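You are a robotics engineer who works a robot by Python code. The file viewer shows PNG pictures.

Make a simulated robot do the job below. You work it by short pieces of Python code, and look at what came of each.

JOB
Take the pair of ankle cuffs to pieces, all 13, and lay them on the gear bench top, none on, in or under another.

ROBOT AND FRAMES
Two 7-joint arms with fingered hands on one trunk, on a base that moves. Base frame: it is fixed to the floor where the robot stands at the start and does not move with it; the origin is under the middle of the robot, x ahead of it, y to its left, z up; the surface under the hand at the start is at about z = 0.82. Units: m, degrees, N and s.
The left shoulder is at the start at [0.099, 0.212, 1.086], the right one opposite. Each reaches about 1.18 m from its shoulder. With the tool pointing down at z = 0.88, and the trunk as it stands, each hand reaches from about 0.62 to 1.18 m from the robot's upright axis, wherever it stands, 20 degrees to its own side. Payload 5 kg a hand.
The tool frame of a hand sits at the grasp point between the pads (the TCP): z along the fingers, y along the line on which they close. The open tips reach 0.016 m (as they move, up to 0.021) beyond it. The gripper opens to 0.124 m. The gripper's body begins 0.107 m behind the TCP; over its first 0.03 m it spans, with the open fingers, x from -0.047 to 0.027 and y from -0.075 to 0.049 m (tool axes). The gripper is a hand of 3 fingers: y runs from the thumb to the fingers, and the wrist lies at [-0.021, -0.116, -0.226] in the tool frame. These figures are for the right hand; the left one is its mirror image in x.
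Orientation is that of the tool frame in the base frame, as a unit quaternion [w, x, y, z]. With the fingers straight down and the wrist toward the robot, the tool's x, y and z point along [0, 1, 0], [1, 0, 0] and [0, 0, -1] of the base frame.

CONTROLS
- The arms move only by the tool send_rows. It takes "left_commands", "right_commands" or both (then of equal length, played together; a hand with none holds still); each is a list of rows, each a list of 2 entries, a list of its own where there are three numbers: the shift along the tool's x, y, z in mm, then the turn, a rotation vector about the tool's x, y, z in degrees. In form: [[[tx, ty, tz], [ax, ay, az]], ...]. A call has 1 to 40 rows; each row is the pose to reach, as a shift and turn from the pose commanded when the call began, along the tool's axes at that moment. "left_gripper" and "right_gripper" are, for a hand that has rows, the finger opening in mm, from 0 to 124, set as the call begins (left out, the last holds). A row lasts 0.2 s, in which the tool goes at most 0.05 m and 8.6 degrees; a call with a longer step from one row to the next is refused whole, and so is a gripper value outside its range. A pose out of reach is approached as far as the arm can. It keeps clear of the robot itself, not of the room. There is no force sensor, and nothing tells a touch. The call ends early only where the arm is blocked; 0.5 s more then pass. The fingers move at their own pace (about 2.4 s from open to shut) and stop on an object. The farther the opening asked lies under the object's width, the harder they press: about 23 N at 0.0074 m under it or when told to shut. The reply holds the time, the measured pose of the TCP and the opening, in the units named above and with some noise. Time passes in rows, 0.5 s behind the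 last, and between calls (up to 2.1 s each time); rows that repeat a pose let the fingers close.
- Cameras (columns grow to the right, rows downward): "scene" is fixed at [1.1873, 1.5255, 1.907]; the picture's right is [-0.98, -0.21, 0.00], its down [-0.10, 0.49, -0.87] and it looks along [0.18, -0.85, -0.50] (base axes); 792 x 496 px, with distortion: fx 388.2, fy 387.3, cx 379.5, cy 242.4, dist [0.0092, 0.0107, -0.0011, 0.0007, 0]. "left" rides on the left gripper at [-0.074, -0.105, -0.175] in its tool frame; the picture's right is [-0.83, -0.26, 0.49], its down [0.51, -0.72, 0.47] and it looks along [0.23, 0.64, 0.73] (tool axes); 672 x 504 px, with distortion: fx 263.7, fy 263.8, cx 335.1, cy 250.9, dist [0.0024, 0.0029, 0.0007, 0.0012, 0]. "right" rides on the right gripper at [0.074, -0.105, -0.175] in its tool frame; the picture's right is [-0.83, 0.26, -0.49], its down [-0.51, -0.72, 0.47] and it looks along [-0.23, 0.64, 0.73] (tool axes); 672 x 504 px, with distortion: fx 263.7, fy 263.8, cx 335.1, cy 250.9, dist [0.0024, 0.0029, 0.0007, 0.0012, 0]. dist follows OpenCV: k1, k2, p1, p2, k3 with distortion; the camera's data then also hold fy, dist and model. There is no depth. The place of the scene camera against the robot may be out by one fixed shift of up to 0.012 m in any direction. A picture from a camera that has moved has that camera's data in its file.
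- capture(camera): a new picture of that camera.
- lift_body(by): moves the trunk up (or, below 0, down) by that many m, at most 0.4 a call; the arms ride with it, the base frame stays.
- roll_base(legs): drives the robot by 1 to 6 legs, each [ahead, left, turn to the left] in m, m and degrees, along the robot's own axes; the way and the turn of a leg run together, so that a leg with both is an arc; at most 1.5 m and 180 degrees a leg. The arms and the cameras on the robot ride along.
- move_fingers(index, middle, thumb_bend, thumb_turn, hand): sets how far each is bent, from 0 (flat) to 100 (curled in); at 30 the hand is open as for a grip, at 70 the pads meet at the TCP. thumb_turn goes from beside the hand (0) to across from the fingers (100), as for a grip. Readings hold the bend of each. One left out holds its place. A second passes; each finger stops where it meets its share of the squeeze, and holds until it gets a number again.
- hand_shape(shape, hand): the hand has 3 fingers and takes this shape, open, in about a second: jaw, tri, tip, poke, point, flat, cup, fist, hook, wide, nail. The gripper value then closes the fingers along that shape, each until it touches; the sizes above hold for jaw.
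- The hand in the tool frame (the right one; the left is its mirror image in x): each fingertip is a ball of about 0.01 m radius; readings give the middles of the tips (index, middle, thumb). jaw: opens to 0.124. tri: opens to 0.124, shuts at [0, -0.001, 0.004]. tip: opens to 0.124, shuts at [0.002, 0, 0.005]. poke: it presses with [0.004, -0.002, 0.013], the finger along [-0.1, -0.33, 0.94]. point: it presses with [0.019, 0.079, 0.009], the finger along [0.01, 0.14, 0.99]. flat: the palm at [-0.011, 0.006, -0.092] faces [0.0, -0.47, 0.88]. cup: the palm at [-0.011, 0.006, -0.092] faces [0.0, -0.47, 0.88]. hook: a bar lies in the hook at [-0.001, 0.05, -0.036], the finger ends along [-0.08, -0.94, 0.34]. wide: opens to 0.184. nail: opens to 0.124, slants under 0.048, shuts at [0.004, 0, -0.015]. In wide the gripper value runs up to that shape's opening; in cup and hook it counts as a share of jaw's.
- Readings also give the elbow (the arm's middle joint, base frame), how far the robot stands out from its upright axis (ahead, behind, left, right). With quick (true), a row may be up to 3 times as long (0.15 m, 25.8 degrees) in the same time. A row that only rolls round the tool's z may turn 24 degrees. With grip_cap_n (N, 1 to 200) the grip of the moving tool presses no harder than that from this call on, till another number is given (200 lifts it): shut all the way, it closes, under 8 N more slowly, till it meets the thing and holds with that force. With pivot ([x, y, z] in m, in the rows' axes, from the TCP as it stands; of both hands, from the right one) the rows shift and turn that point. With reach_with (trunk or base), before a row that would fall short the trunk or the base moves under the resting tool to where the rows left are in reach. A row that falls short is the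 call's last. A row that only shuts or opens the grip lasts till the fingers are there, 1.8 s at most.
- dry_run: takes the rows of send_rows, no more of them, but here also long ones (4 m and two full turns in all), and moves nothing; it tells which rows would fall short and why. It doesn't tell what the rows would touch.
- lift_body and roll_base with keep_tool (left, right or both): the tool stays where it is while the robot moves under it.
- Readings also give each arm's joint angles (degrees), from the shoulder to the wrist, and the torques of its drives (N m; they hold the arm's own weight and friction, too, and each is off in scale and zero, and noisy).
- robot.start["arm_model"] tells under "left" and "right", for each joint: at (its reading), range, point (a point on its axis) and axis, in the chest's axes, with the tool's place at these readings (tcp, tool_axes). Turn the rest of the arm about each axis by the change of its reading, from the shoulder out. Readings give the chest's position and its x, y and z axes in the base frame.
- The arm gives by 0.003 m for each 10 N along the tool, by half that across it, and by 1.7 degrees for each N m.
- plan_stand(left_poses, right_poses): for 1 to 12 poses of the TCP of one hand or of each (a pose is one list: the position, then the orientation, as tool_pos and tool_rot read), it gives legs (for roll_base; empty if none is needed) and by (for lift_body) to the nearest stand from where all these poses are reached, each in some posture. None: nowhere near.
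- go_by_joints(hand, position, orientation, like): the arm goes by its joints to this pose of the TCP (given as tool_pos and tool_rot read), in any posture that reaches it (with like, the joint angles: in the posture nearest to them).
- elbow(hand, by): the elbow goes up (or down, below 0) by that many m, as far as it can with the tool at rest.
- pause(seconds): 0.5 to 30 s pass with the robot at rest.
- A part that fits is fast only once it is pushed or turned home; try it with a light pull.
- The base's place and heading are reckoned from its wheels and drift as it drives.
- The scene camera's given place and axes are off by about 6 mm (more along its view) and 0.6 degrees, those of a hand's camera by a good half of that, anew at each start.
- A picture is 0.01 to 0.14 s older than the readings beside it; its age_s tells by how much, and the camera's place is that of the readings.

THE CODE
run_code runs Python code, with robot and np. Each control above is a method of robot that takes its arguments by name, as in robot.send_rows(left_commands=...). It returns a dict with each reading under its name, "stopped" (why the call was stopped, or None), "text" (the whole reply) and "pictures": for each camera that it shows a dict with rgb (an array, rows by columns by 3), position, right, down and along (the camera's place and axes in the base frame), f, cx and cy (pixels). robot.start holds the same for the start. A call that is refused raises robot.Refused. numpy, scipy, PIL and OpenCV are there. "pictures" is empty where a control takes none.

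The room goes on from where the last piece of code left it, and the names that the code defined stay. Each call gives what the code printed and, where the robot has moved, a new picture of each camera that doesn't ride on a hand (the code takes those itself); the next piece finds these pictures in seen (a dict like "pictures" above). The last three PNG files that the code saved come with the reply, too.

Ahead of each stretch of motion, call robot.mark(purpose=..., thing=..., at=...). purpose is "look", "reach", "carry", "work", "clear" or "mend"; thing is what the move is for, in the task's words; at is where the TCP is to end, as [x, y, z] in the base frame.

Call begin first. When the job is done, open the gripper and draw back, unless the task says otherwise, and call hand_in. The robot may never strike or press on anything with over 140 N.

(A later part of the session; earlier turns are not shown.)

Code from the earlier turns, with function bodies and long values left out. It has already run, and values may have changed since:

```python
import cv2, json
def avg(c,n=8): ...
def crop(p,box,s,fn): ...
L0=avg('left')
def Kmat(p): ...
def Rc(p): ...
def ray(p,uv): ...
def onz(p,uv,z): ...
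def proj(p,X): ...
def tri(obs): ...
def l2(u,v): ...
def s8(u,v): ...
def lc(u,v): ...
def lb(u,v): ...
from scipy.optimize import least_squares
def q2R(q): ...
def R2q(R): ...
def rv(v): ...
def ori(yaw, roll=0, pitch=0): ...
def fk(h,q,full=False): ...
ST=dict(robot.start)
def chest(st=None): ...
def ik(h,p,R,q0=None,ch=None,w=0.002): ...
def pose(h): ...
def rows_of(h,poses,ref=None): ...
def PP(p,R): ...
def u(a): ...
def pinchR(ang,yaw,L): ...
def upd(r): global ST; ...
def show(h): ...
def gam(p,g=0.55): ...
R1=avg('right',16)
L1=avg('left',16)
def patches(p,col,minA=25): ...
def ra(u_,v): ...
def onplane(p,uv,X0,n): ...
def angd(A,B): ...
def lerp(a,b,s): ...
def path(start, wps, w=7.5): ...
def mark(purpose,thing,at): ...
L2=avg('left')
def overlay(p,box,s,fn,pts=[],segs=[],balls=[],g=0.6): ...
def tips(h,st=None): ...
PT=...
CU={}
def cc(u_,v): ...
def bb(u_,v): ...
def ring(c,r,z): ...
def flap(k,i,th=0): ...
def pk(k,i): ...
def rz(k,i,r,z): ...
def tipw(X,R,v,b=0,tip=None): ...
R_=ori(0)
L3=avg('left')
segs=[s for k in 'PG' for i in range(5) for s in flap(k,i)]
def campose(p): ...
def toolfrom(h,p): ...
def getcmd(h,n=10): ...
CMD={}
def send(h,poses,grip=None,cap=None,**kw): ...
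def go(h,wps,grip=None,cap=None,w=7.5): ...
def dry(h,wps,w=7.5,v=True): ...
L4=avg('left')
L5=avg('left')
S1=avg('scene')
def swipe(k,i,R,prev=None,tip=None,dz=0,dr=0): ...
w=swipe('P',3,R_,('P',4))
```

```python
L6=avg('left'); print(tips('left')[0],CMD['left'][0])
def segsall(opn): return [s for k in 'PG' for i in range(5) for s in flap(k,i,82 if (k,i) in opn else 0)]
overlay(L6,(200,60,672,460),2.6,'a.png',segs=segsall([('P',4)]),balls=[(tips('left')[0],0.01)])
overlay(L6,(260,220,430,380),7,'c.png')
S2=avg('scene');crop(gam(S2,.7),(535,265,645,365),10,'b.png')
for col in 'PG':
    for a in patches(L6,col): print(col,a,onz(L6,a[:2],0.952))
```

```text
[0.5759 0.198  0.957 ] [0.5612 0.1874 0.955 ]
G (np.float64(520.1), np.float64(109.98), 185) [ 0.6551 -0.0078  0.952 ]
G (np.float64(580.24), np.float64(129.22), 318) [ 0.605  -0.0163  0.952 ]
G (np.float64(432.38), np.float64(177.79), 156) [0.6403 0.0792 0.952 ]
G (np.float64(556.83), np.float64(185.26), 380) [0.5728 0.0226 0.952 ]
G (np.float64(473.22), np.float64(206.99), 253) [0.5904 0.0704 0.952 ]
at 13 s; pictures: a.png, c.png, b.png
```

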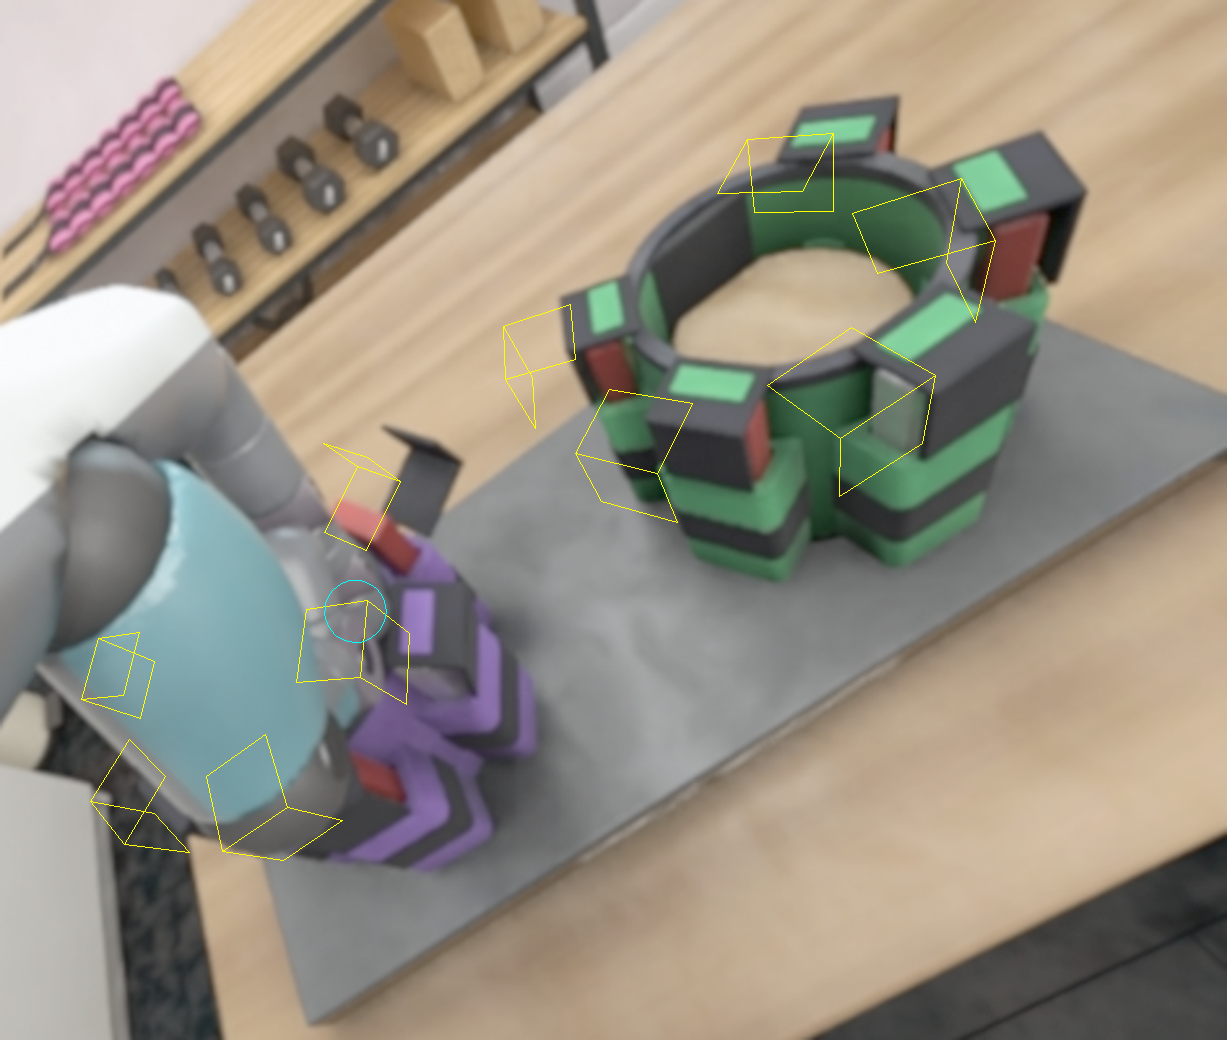

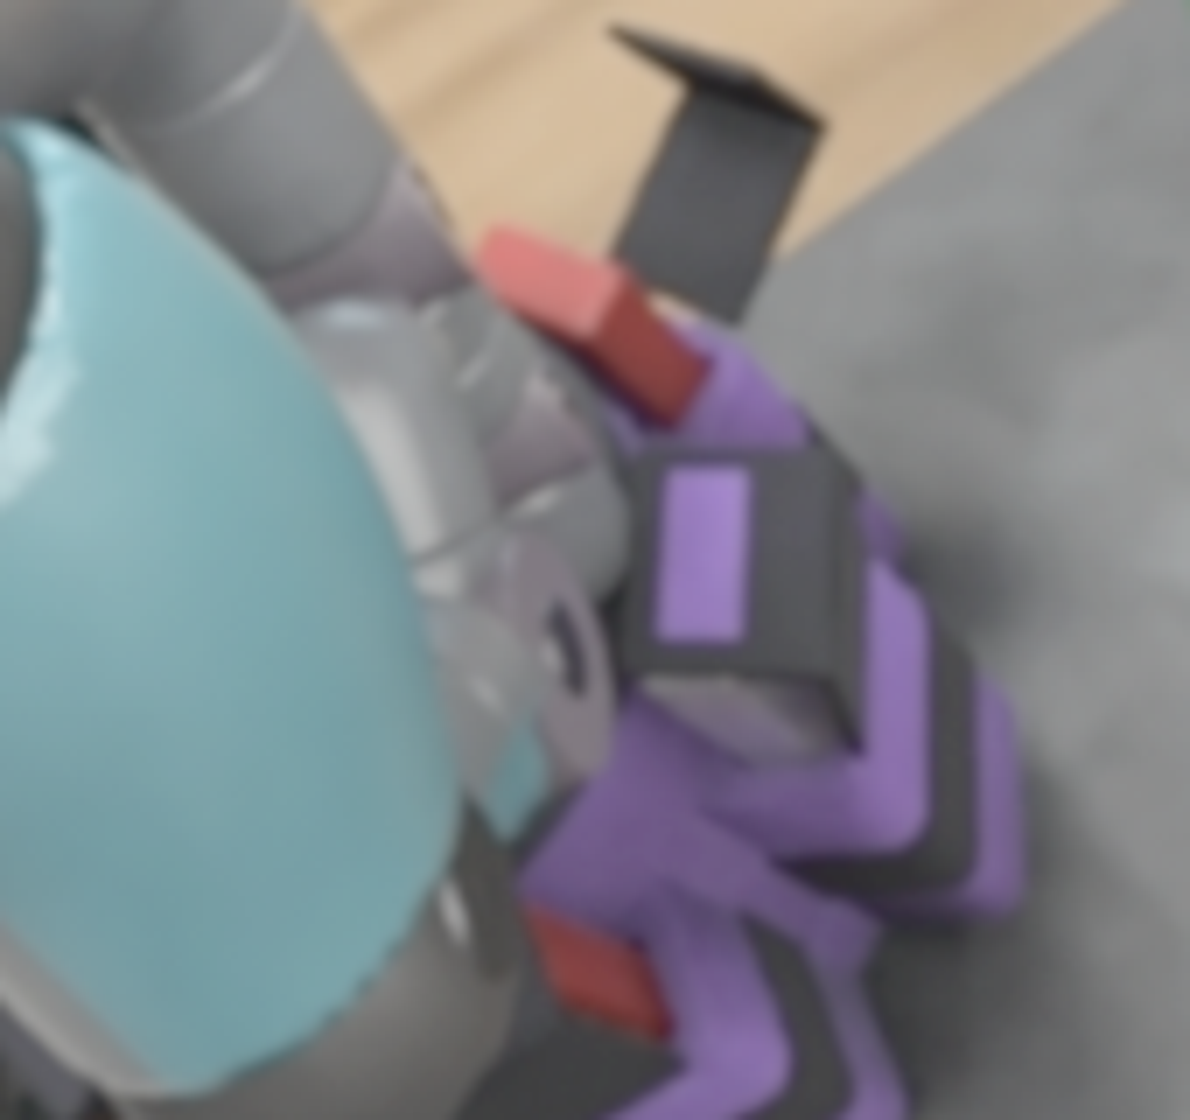

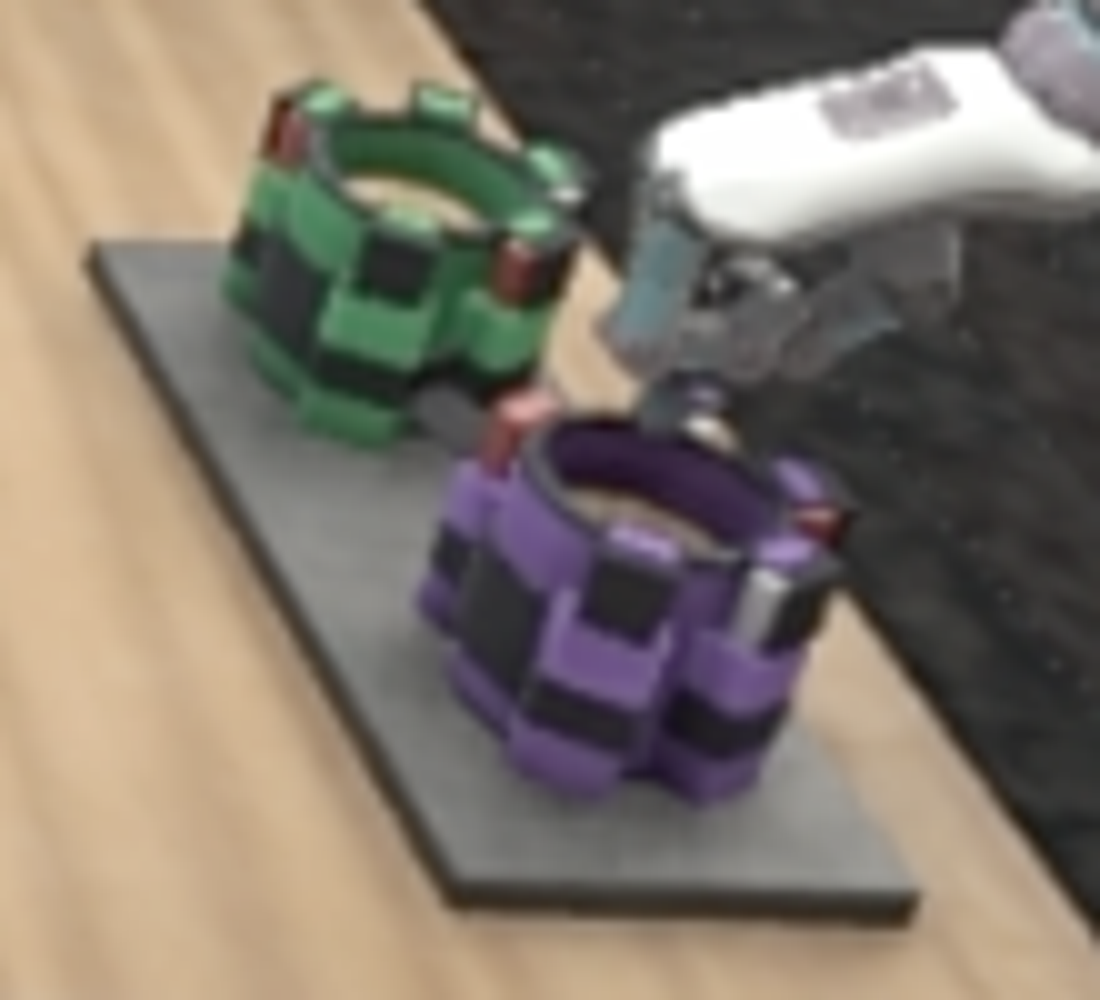

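```python
X=np.array([0.578,0.204,0.965])
mark('mend','near right flap of the purple cuff',tipw(X,R_,0)[0])
r=go('left',[tipw(np.array([0.575,0.198,0.959]),R_,0.012),tipw(X,R_,0.008)])
L7=avg('left'); print(tips('left')[0],ST['left_fingertips'],ST['left_joint torques'])
overlay(L7,(200,60,672,460),2.6,'a.png',balls=[(tips('left')[0],0.01)])
overlay(L7,(260,220,430,380),7,'c.png')
S2=avg('scene');crop(gam(S2,.7),(535,265,645,365),10,'b.png')
for col in 'PG':
    for a in patches(L7,col): print(col,a,onz(L7,a[:2],0.952))
R2=avg('right')
for a in patches(R2,'G'): print('R',a,onz(R2,a[:2],0.952))
```

```text
left t 14.6 rows 4 err mm [-0.9 -0.9 -0.7] deg 0.2 open 0.0 q [101.8, 49.7, -44.7, 120.6, 55.3, -100.4, 52.5]
[0.569  0.2007 0.9672] [[-0.0058, -0.0072, 0.0012], [0.0131, -0.0038, -0.0567], [-0.008, -0.0055, -0.0489]] [34.97, 9.96, 11.98, 1.31, -0.62, 0.67, -0.24]
P (np.float64(375.73), np.float64(308.67), 131) [0.5652 0.1787 0.952 ]
G (np.float64(529.07), np.float64(117.03), 191) [ 0.6551 -0.0094  0.952 ]
G (np.float64(592.42), np.float64(137.05), 332) [ 0.6048 -0.0177  0.952 ]
G (np.float64(442.46), np.float64(185.11), 166) [0.6405 0.0783 0.952 ]
G (np.float64(572.91), np.float64(193.67), 402) [0.5725 0.0216 0.952 ]
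G (np.float64(487.72), np.float64(215.25), 274) [0.5902 0.0694 0.952 ]
R (np.float64(83.44), np.float64(161.82), 178) [ 0.6587 -0.0035  0.952 ]
R (np.float64(43.18), np.float64(195.91), 267) [ 0.6084 -0.0114  0.952 ]
at 15 s; pictures: scene, a.png, c.png, b.png
```

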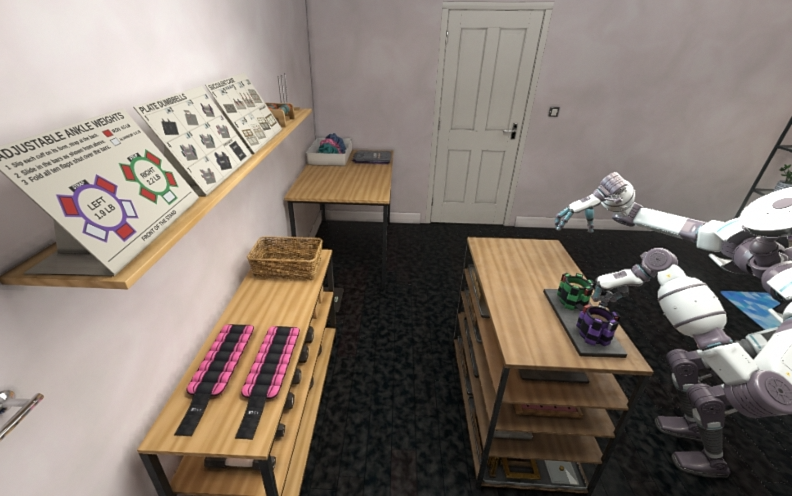

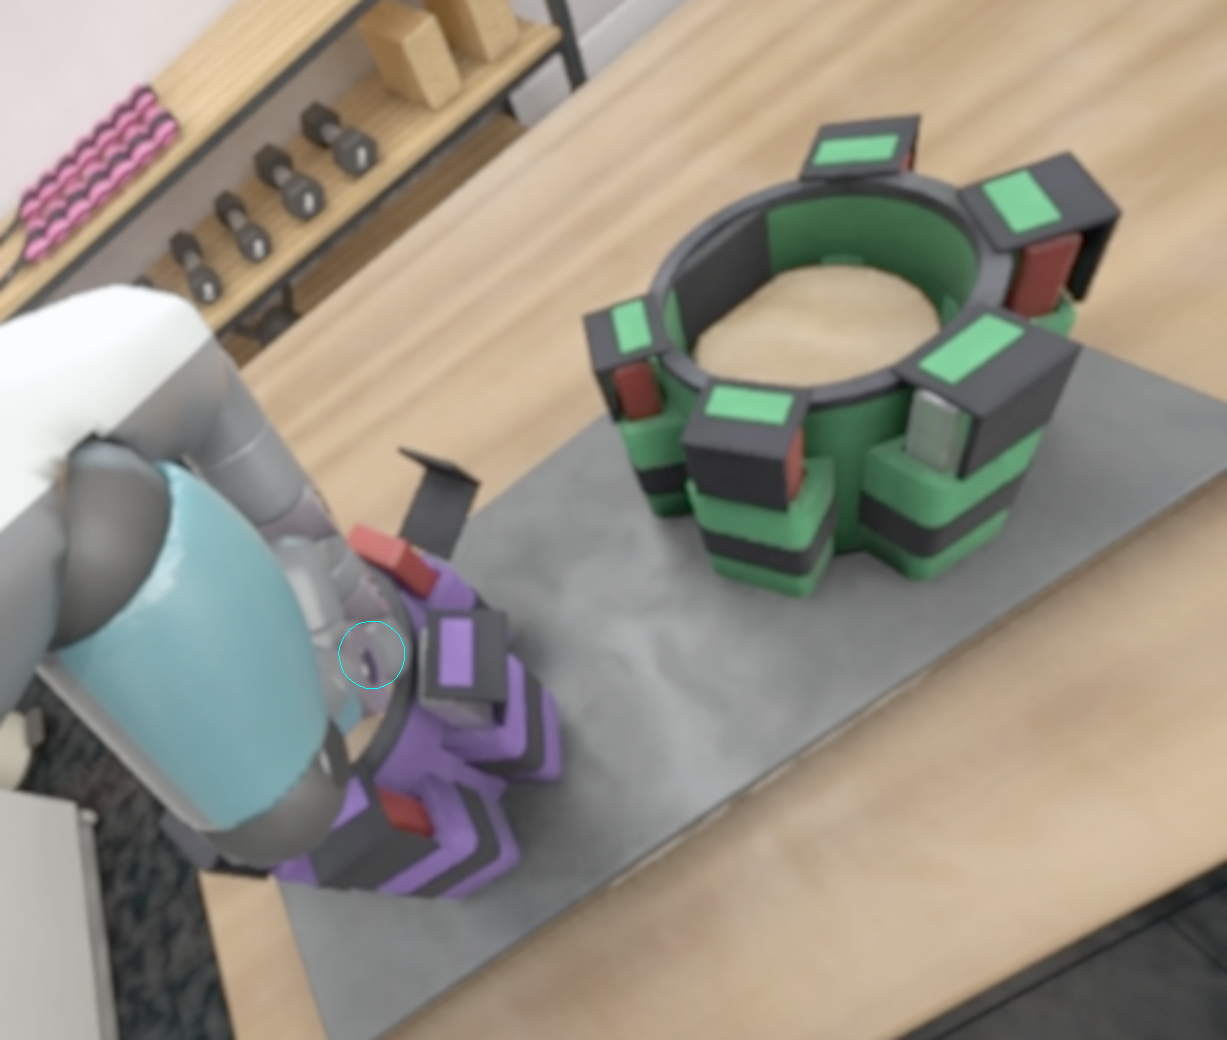

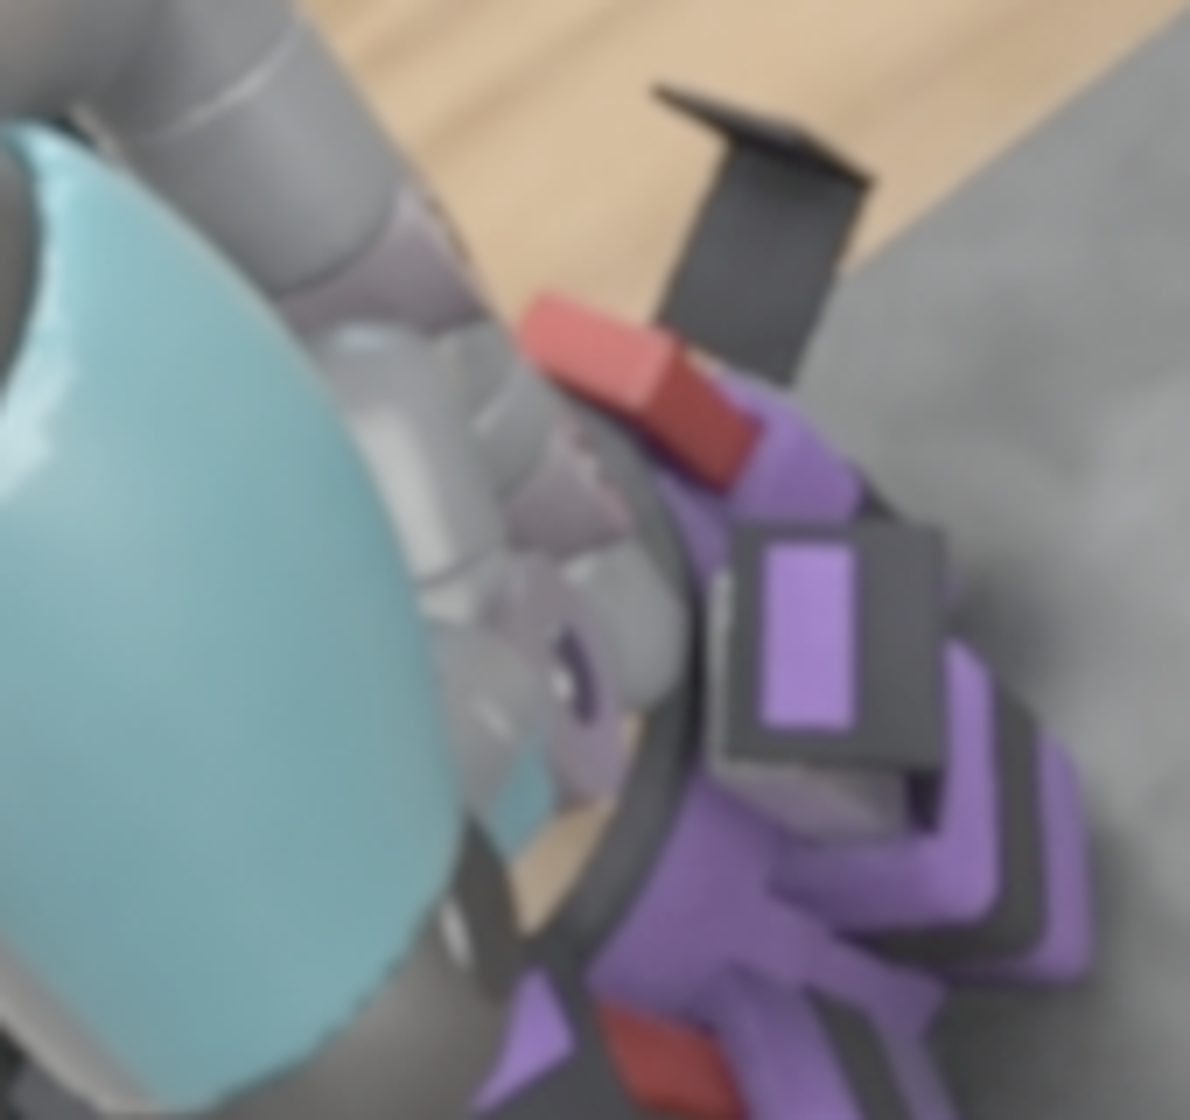

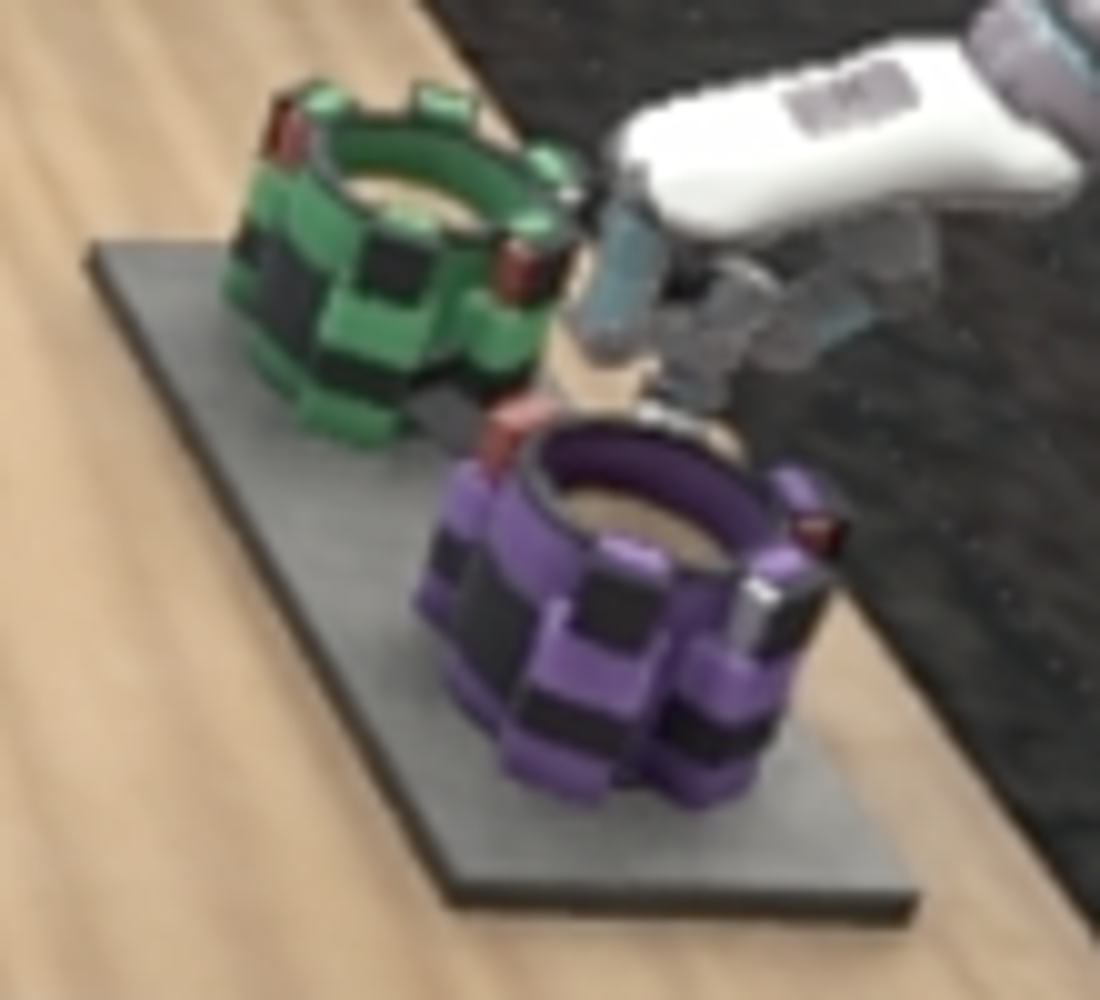

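```python
print(r['text'])
print(robot.dry_run(left_commands=[[[0,0,0],[0,0,0]]])['text'])
L8=avg('left');R2=avg('right');print(L8['position'],L7['position'],R2['position'],R1['position'])
overlay(L8,(260,220,430,380),7,'c.png',balls=[(tips('left')[0],0.01)])
def near(p,col,X,minA=25,th=None):
    ps=patches(p,col,minA); uv=proj(p,X)[0]
    if not ps: return None
    a=min(ps,key=lambda a:np.hypot(a[0]-uv[0],a[1]-uv[1]))
    return a[:2] if np.hypot(a[0]-uv[0],a[1]-uv[1])<12 and 8<a[0]<655 else None
for i in range(5):
    X=np.r_[PT['G'][i],0.952]
    o=[(p,near(p,'G',X)) for p in [L0,L1,L2,L3,L4,L5]]; o=[x for x in o if x[1] is not None]
    print(i,len(o),*tri(o))
for i in [3,4]:
    X=np.r_[PT['G'][i]+[0,-0.021],0.952]
    o=[(p,near(p,'G',X)) for p in [L8,R2]]; print(i,*tri(o))
print('stand nr',onz(R1,l2(139,612),0.836),'fr',onz(R1,l2(304,407),0.836))
overlay(R2,(0,80,240,360),4,'a.png')
```

```text
time_s: 14.6
left_tool_pos: [0.5762, 0.2065, 0.9684]
left_tool_rot: [0.0, 0.707, 0.708, 0.002]
left_opening: 0.0
left_shape: poke
left_bend: [73.0, 93.0, 100.0, 100.0]
left_fingertips: [[-0.0058, -0.0072, 0.0012], [0.0131, -0.0038, -0.0567], [-0.008, -0.0055, -0.0489]]
left_joint angles: [101.8, 49.7, -44.7, 120.6, 55.3, -100.4, 52.5]
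left_joint torques: [34.97, 9.96, 11.98, 1.31, -0.62, 0.67, -0.24]
left_elbow: [0.2651, 0.5572, 0.9706]
right_tool_pos: [0.5921, -0.2699, 1.0521]
right_tool_rot: [-0.001, 0.71, 0.705, -0.001]
right_opening: 0.1236
right_shape: jaw
right_bend: [30.0, 30.0, 30.0, 97.0]
right_fingertips: [[0.0086, 0.0708, 0.004], [-0.0162, 0.0719, 0.0049], [0.0004, -0.0715, 0.0023]]
right_joint angles: [110.3, 52.6, -43.7, 113.4, -116.9, 101.0, -134.4]
right_joint torques: [33.54, 4.92, 13.86, 0.25, -1.0, -0.98, 0.14]
right_elbow: [0.2529, -0.5777, 1.0259]
left joints allow a turn about the tool's z of: [220.0, -130.0]
trunk travel left (down, up): [-0.275, 0.289]
robot x, y, heading: [-0.1453, 0.0019, -0.7]
stands out: [0.837, 0.297, 0.654, 0.673]
chest position: [-0.0644, -0.0001, 1.0973]
chest axes: [[0.8068, -0.0048, -0.5908], [0.0057, 1.0, -0.0002], [0.5908, -0.0032, 0.8068]]
every row is in reach
left fingertips at the last pose, as now bent (base frame): [[0.57, 0.201, 0.968], [0.573, 0.22, 1.026], [0.571, 0.199, 1.018]]
[0.4709 0.1329 1.1443] [0.4709 0.1329 1.1443] [ 0.4892 -0.1948  1.2272] [ 0.4892 -0.1975  1.2264]
0 6 [0.6442 0.0986 0.9491] [array([ 0.1, -0.3]), array([0.1, 0.1]), array([1.1, 0. ]), array([-0.8,  0.3]), array([-0.7, -0.1]), array([-0.4, -0.2])]
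1 6 [0.5928 0.091  0.9499] [array([ 0.6, -0.3]), array([0.6, 0.1]), array([1.3, 0. ]), array([-1.7,  0.2]), array([-1.2, -0.2]), array([-1.2, -0.2])]
2 4 [0.5736 0.0445 0.9516] [array([ 0.6, -0.3]), array([ 1.3, -0.3]), array([-2.2, -0. ]), array([-2. ,  0.6])]
3 2 [0.6064 0.0042 0.9499] [array([ 0., -0.]), array([-0.,  0.])]
4 5 [0.6544 0.0125 0.9523] [array([ 0.3, -0.3]), array([ 1.4, -0.4]), array([-0.9,  0.4]), array([-1. ,  0.2]), array([-0.9,  0.6])]
3 [ 0.6044 -0.015   0.9559] [array([-2.4, -1.9]), array([-1.2,  2.1])]
4 [ 0.6543 -0.0072  0.9557] [array([-1.7, -1.6]), array([-0.7,  1.8])]
stand nr [ 0.5569 -0.0512  0.836 ] fr [ 0.7221 -0.0261  0.836 ]
at 15 s; pictures: scene, c.png, a.png
```

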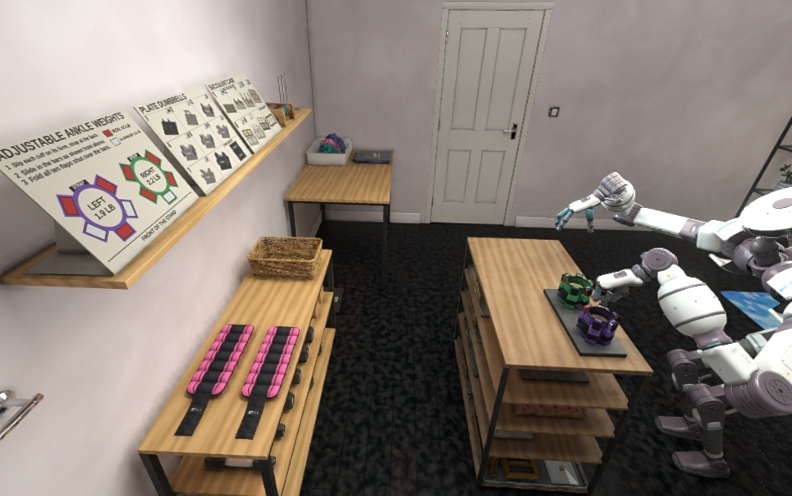

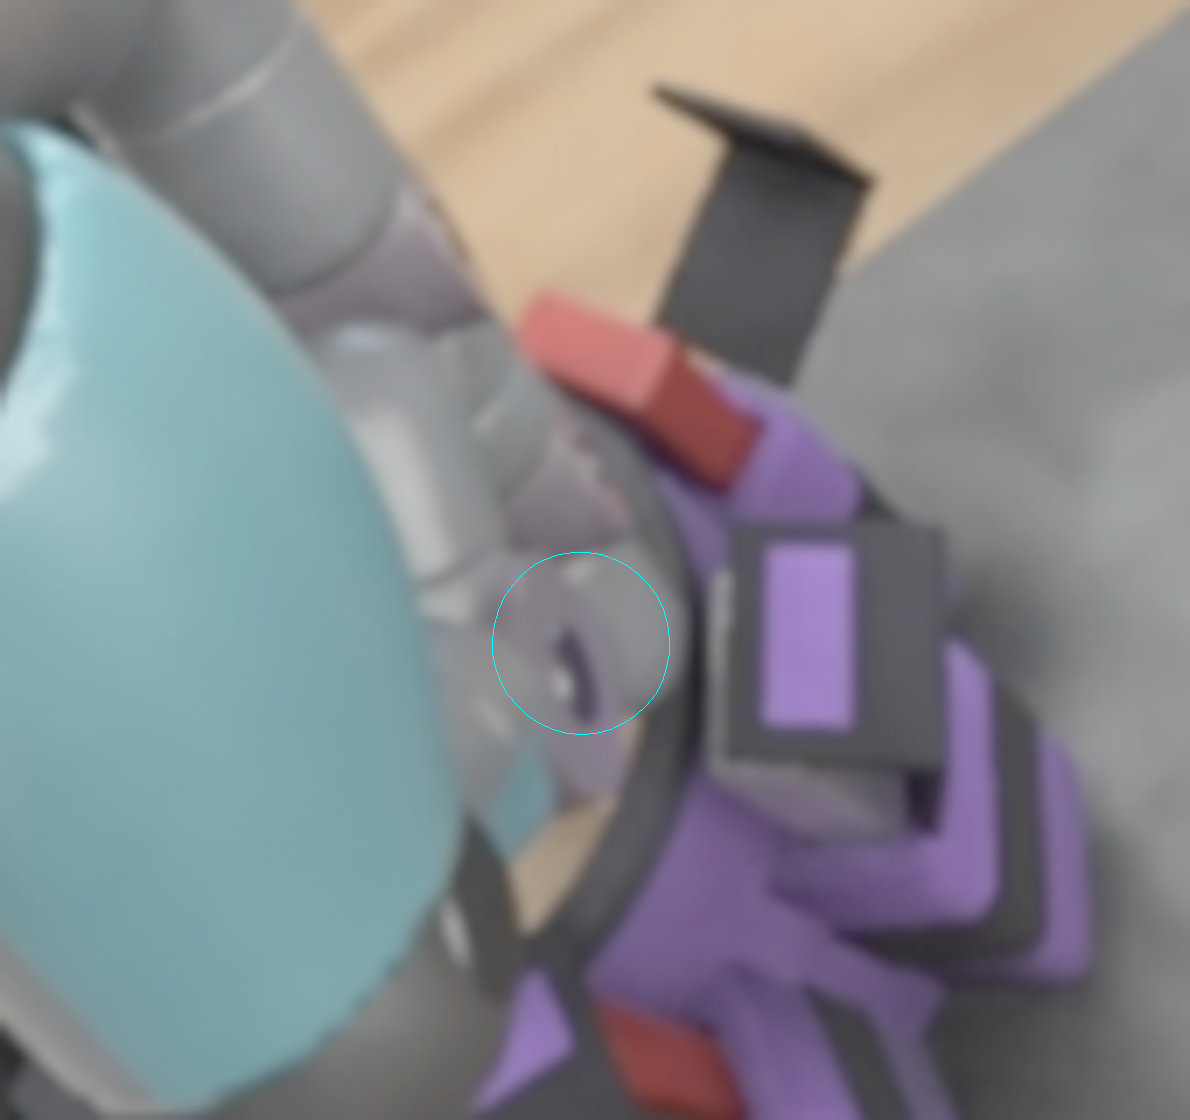

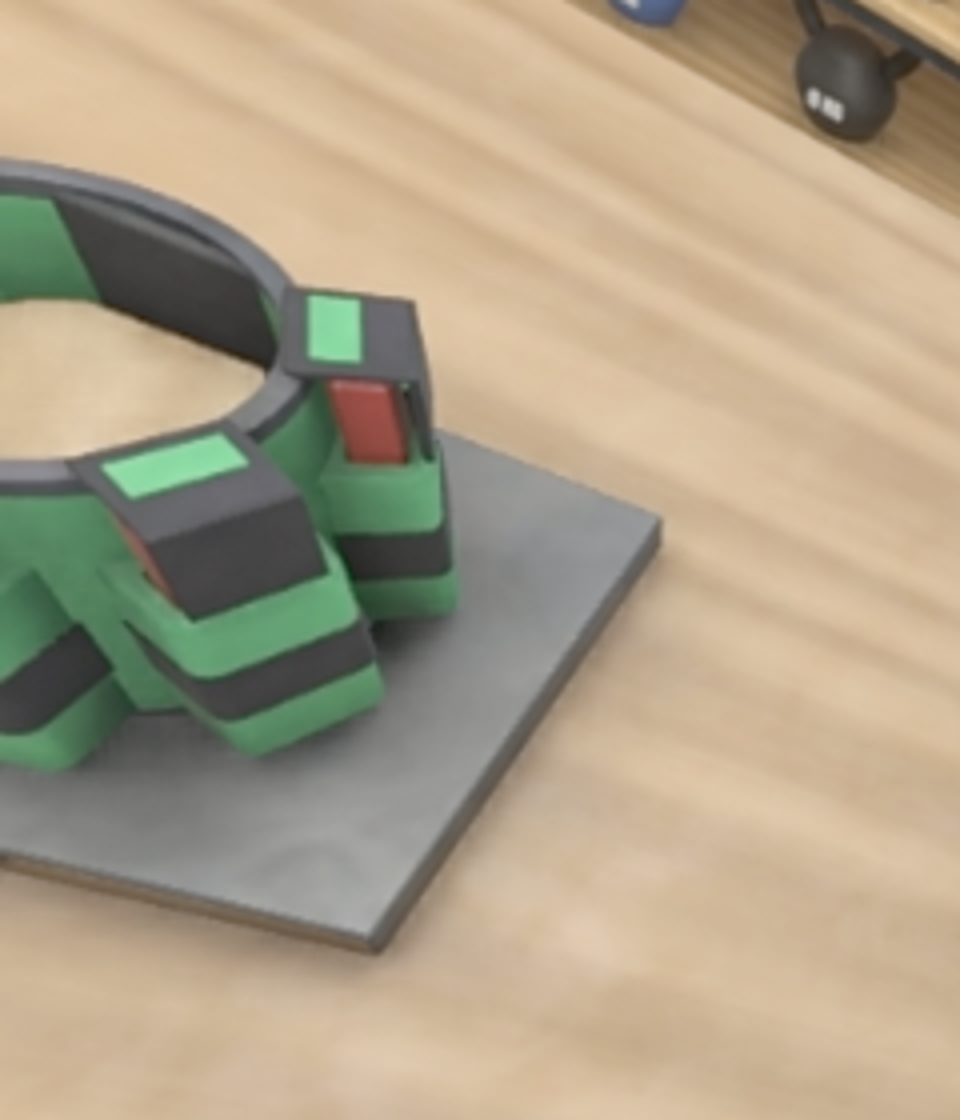

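```python
g1=cv2.cvtColor(R1['rgb'],cv2.COLOR_RGB2GRAY).astype(np.float32);g2=cv2.cvtColor(R2['rgb'],cv2.COLOR_RGB2GRAY).astype(np.float32)
for box in [(200,0,400,140),(200,380,430,490)]:
    print(cv2.phaseCorrelate(g1[box[1]:box[3],box[0]:box[2]],g2[box[1]:box[3],box[0]:box[2]]))
for a in patches(R1,'G'): print('before',onz(R1,a[:2],0.952))
for a in patches(R2,'G'): print('after',onz(R1,a[:2],0.952))
def r4(u_,v): return ((u_+.5)/4-.5,80+(v+.5)/4-.5)
print('nr',onz(R1,r4(372,938),0.836),'fr',onz(R1,r4(660,519),0.836))
CU0={k:v.copy() for k,v in CU.items()}
X=np.array([[0.6405,0.0783],[0.5902,0.0694],[0.5725,0.0216],[0.6048,-0.0177],[0.6551,-0.0094]])+[0.0008,0.0012]
s=least_squares(lambda x:np.concatenate([X[i]-x[:2]-x[2]*u(x[3]+(i-2)*60)[:2] for i in range(5)]),[0.62,0.03,0.05,188]); print(s.x); CU['G'][:4]=s.x
CU['P'][:2]=CU['G'][:2]+rv([0,0,CU['G'][3]-CU0['G'][3]])[:2,:2]@(CU0['P'][:2]-CU0['G'][:2]); CU['P'][3]+=CU['G'][3]-CU0['G'][3]
print(CU)
def bar(k,i,z0=917,z1=949):
    c0,e,a=pk(k,i);t=np.cross([0,0,1],e)
    q=lambda z:[rz(k,i,r_,z)+t*s_ for r_,s_ in [(48,.012),(60,.012),(60,-.012),(48,-.012),(48,.012)]]
    return [q(z1)]+[[a_,b_] for a_,b_ in zip(q(z1)[:4],q(z0)[:4])]
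sg=[s for k in 'PG' for i in range(5) for s in flap(k,i,{('P',4):80,('P',3):20}.get((k,i),0))]+bar('P',4)+[ring(CU['P'],0.047,0.9475)]
overlay(L8,(260,210,440,400),6,'c.png',segs=sg)
overlay(L8,(400,90,640,300),4,'a.png',segs=sg)
```

```text
((-0.3465122278628314, 0.26160747332723133), 0.9883685505390167)
((-0.11758518737119061, -0.183884470768362), 1.013891939719518)
before [0.6569 0.014  0.952 ]
before [0.6069 0.0068 0.952 ]
after [ 0.6569 -0.0062  0.952 ]
after [ 0.6068 -0.0142  0.952 ]
nr [ 0.5583 -0.0748  0.836 ] fr [ 0.7236 -0.0447  0.836 ]
[  0.6235   0.0313   0.0511 189.5609]
{'P': array([  0.5883,   0.2396,   0.0507, 189.8207,  60.0017]), 'G': array([  0.6235,   0.0313,   0.0511, 189.5609,  59.7691])}
at 15 s; pictures: c.png, a.png
```

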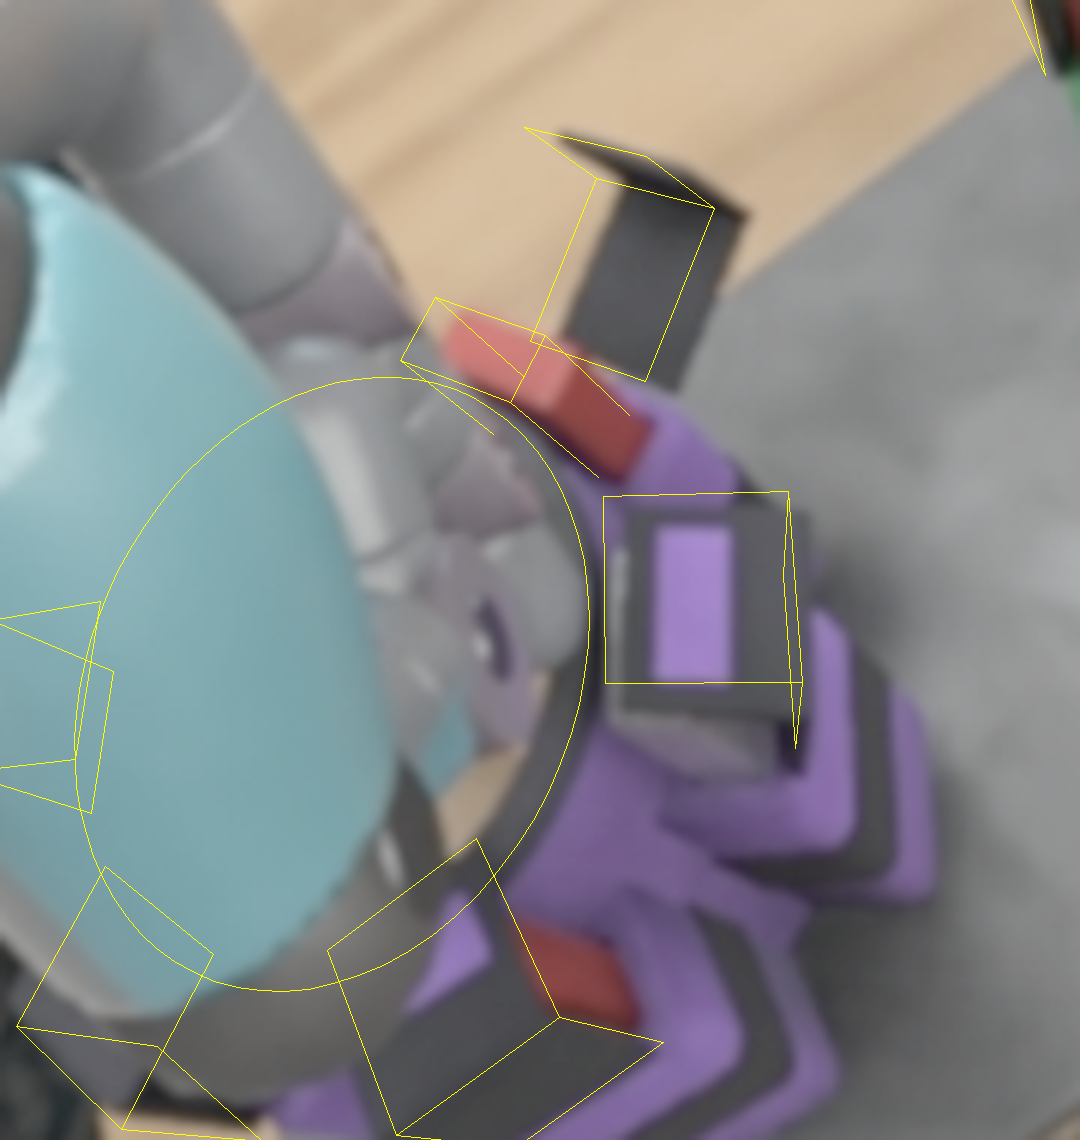

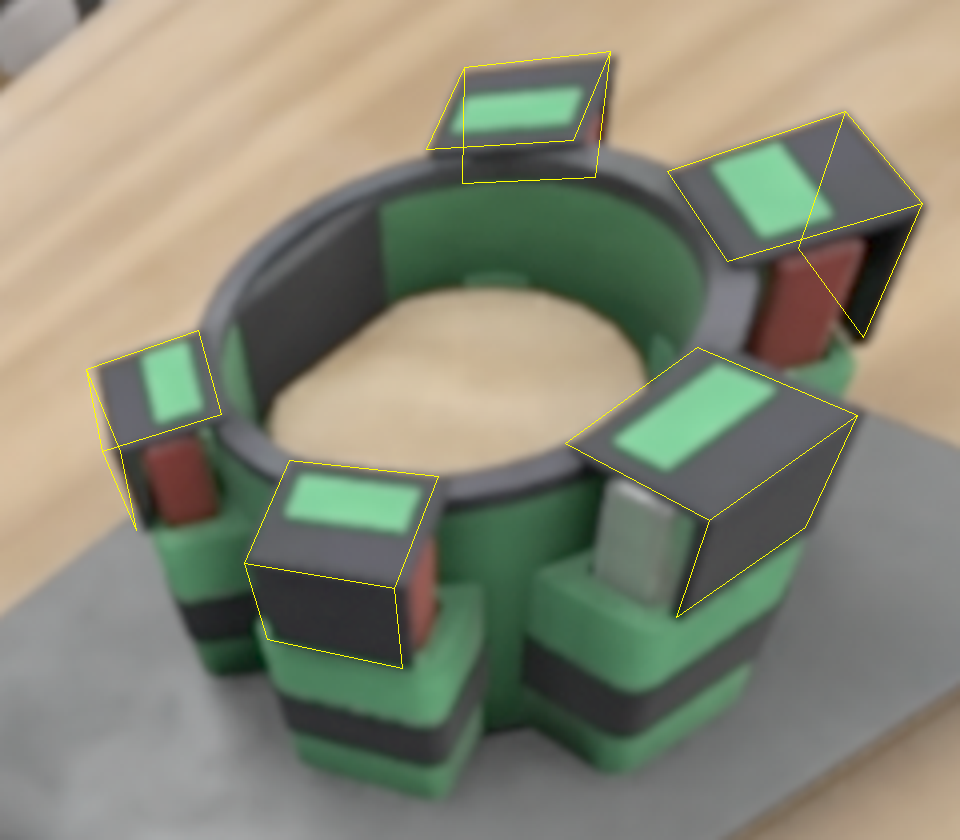

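```python
CU['P'][:2]=[0.5875,0.2375];CU['P'][3]=187.5
TIP=np.array([-0.0055,-0.005,0.0025])
T=lambda k,i,r_,z,v,b=0: tipw(rz(k,i,r_,z),R_,v,b)
w=[T('P',3,48,965.5,0.008),T('P',3,58,966,0.01),T('P',3,68,964.5,0.01),T('P',3,78,960.5,0.01),T('P',3,86,954,0.01)]
mark('work','near right flap of the purple cuff',w[-1][0])
r=go('left',w)
L9=avg('left'); print(tips('left')[0],ST['left_fingertips'],ST['left_joint torques'])
overlay(L9,(200,160,520,440),3.5,'a.png',segs=segsall([('P',4),('P',3)]),balls=[(tips('left')[0],0.01)])
S2=avg('scene');crop(gam(S2,.7),(535,265,645,365),10,'b.png')
```

```text
left t 16.4 rows 7 err mm [ 1.4  0.5 -1.2] deg 0.2 open 0.0 q [101.5, 45.9, -46.6, 123.4, 52.8, -103.3, 57.2]
[0.562  0.1595 0.9507] [[-0.0045, 0.001, 0.0046], [0.0131, -0.0038, -0.0567], [-0.0076, -0.0044, -0.0498]] [36.08, 8.84, 11.91, 1.48, -0.66, 0.68, -0.1]
at 16 s; pictures: scene, a.png, b.png
```

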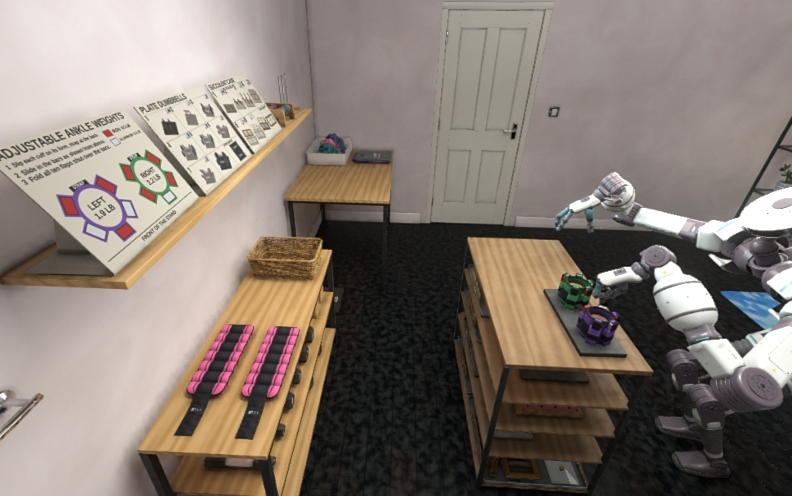

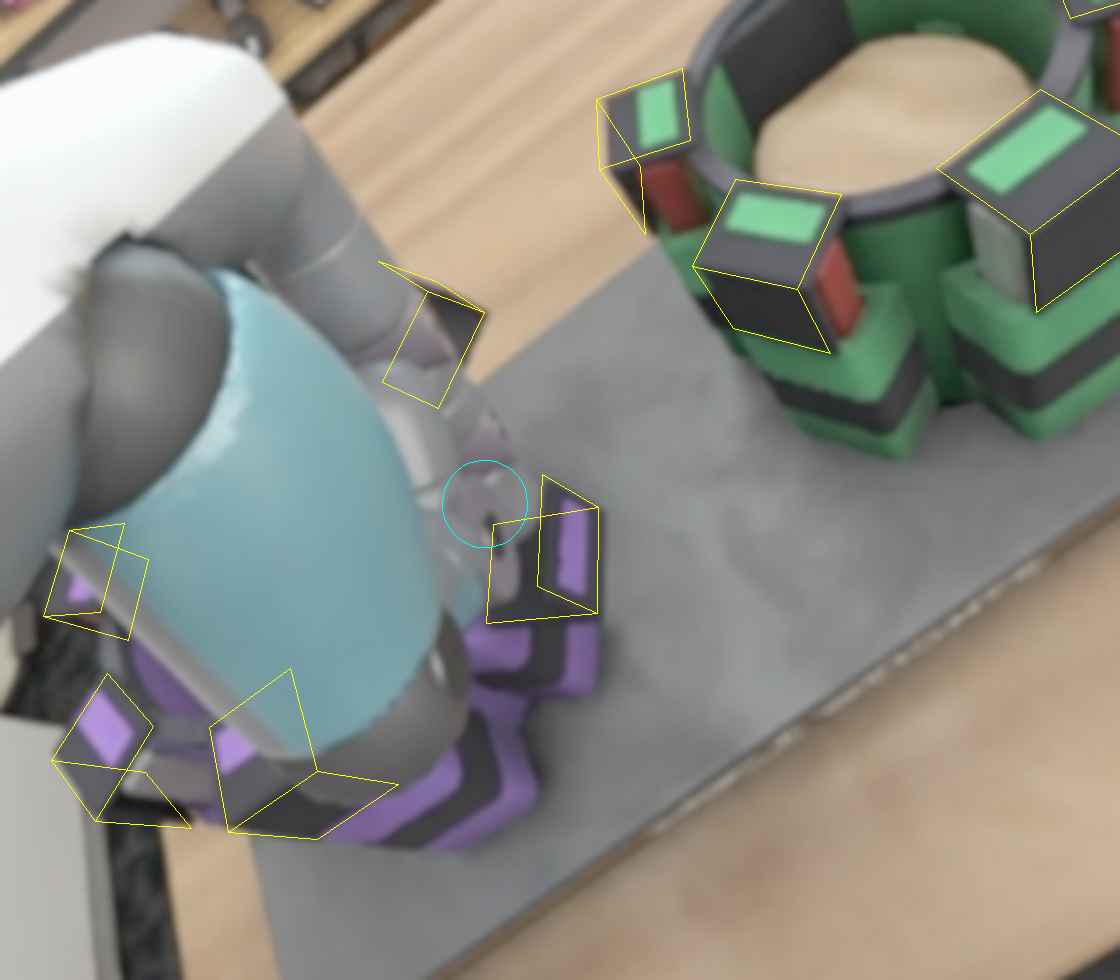

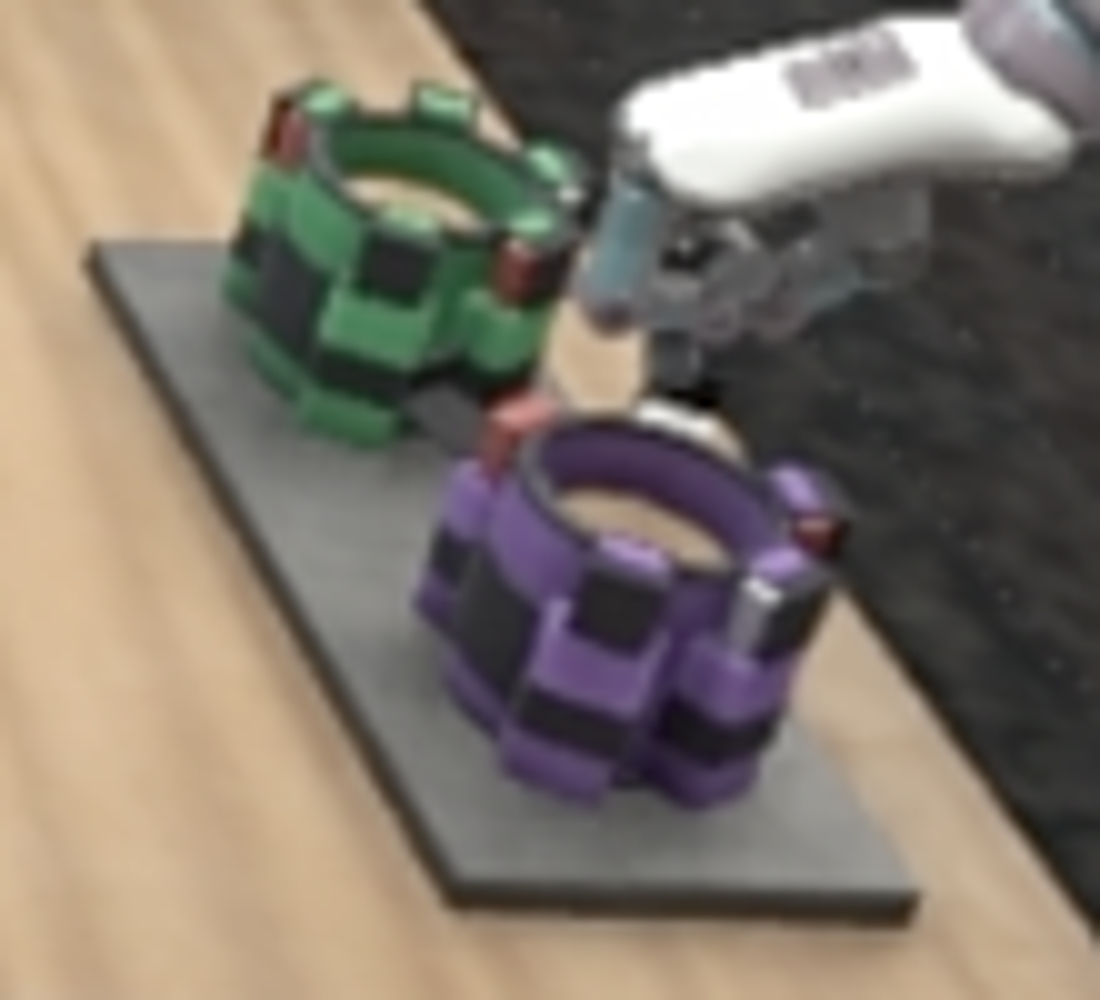

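```python
TIP=np.array([-0.0042,0.0009,0.0043])
def swipeA(k,i,prev,dz=0):
    w=[T(*prev,72,973,0.025,0.008)]
    w+=[T(k,i,18,974 if prev[0]==k else 978,0.035,0.008)]
    w+=[T(k,i,25,956+dz,0.012,0.002),T(k,i,31,956.5+dz,0.006),T(k,i,36.5,959.5+dz,0.006),T(k,i,41,962.3+dz,0.006),T(k,i,45,964.3+dz,0.006),T(k,i,51,966+dz,0.007)]
    return w
def swipeB(k,i): return [T(k,i,58,966,0.012),T(k,i,68,964.5,0.012),T(k,i,78,960.5,0.012),T(k,i,86,953.5,0.012)]
w=swipeA('P',2,('P',3)); dry('left',w+swipeB('P',2))
mark('work','near flap of the purple cuff',swipeB('P',2)[-1][0])
r=go('left',w)
print(tips('left')[0],ST['left_fingertips'][0],ST['left_joint torques'])
La=avg('left',4)
overlay(La,(200,160,520,440),3.5,'a.png',segs=flap('P',2,28)+flap('P',3,82),balls=[(tips('left')[0],0.01)])
S2=avg('scene');crop(gam(S2,.7),(535,265,645,365),10,'b.png')
```

```text
13 ok
left t 18.8 rows 10 err mm [-0.5 -0.4 -0.4] deg 0.1 open 0.0 q [98.9, 55.0, -41.2, 126.1, 58.4, -100.3, 53.3]
[0.5376 0.2308 0.9661] [-0.0038, 0.0021, 0.0038] [32.07, 11.8, 12.07, 0.99, -0.64, 0.61, -0.09]
at 19 s; pictures: scene, a.png, b.png
```

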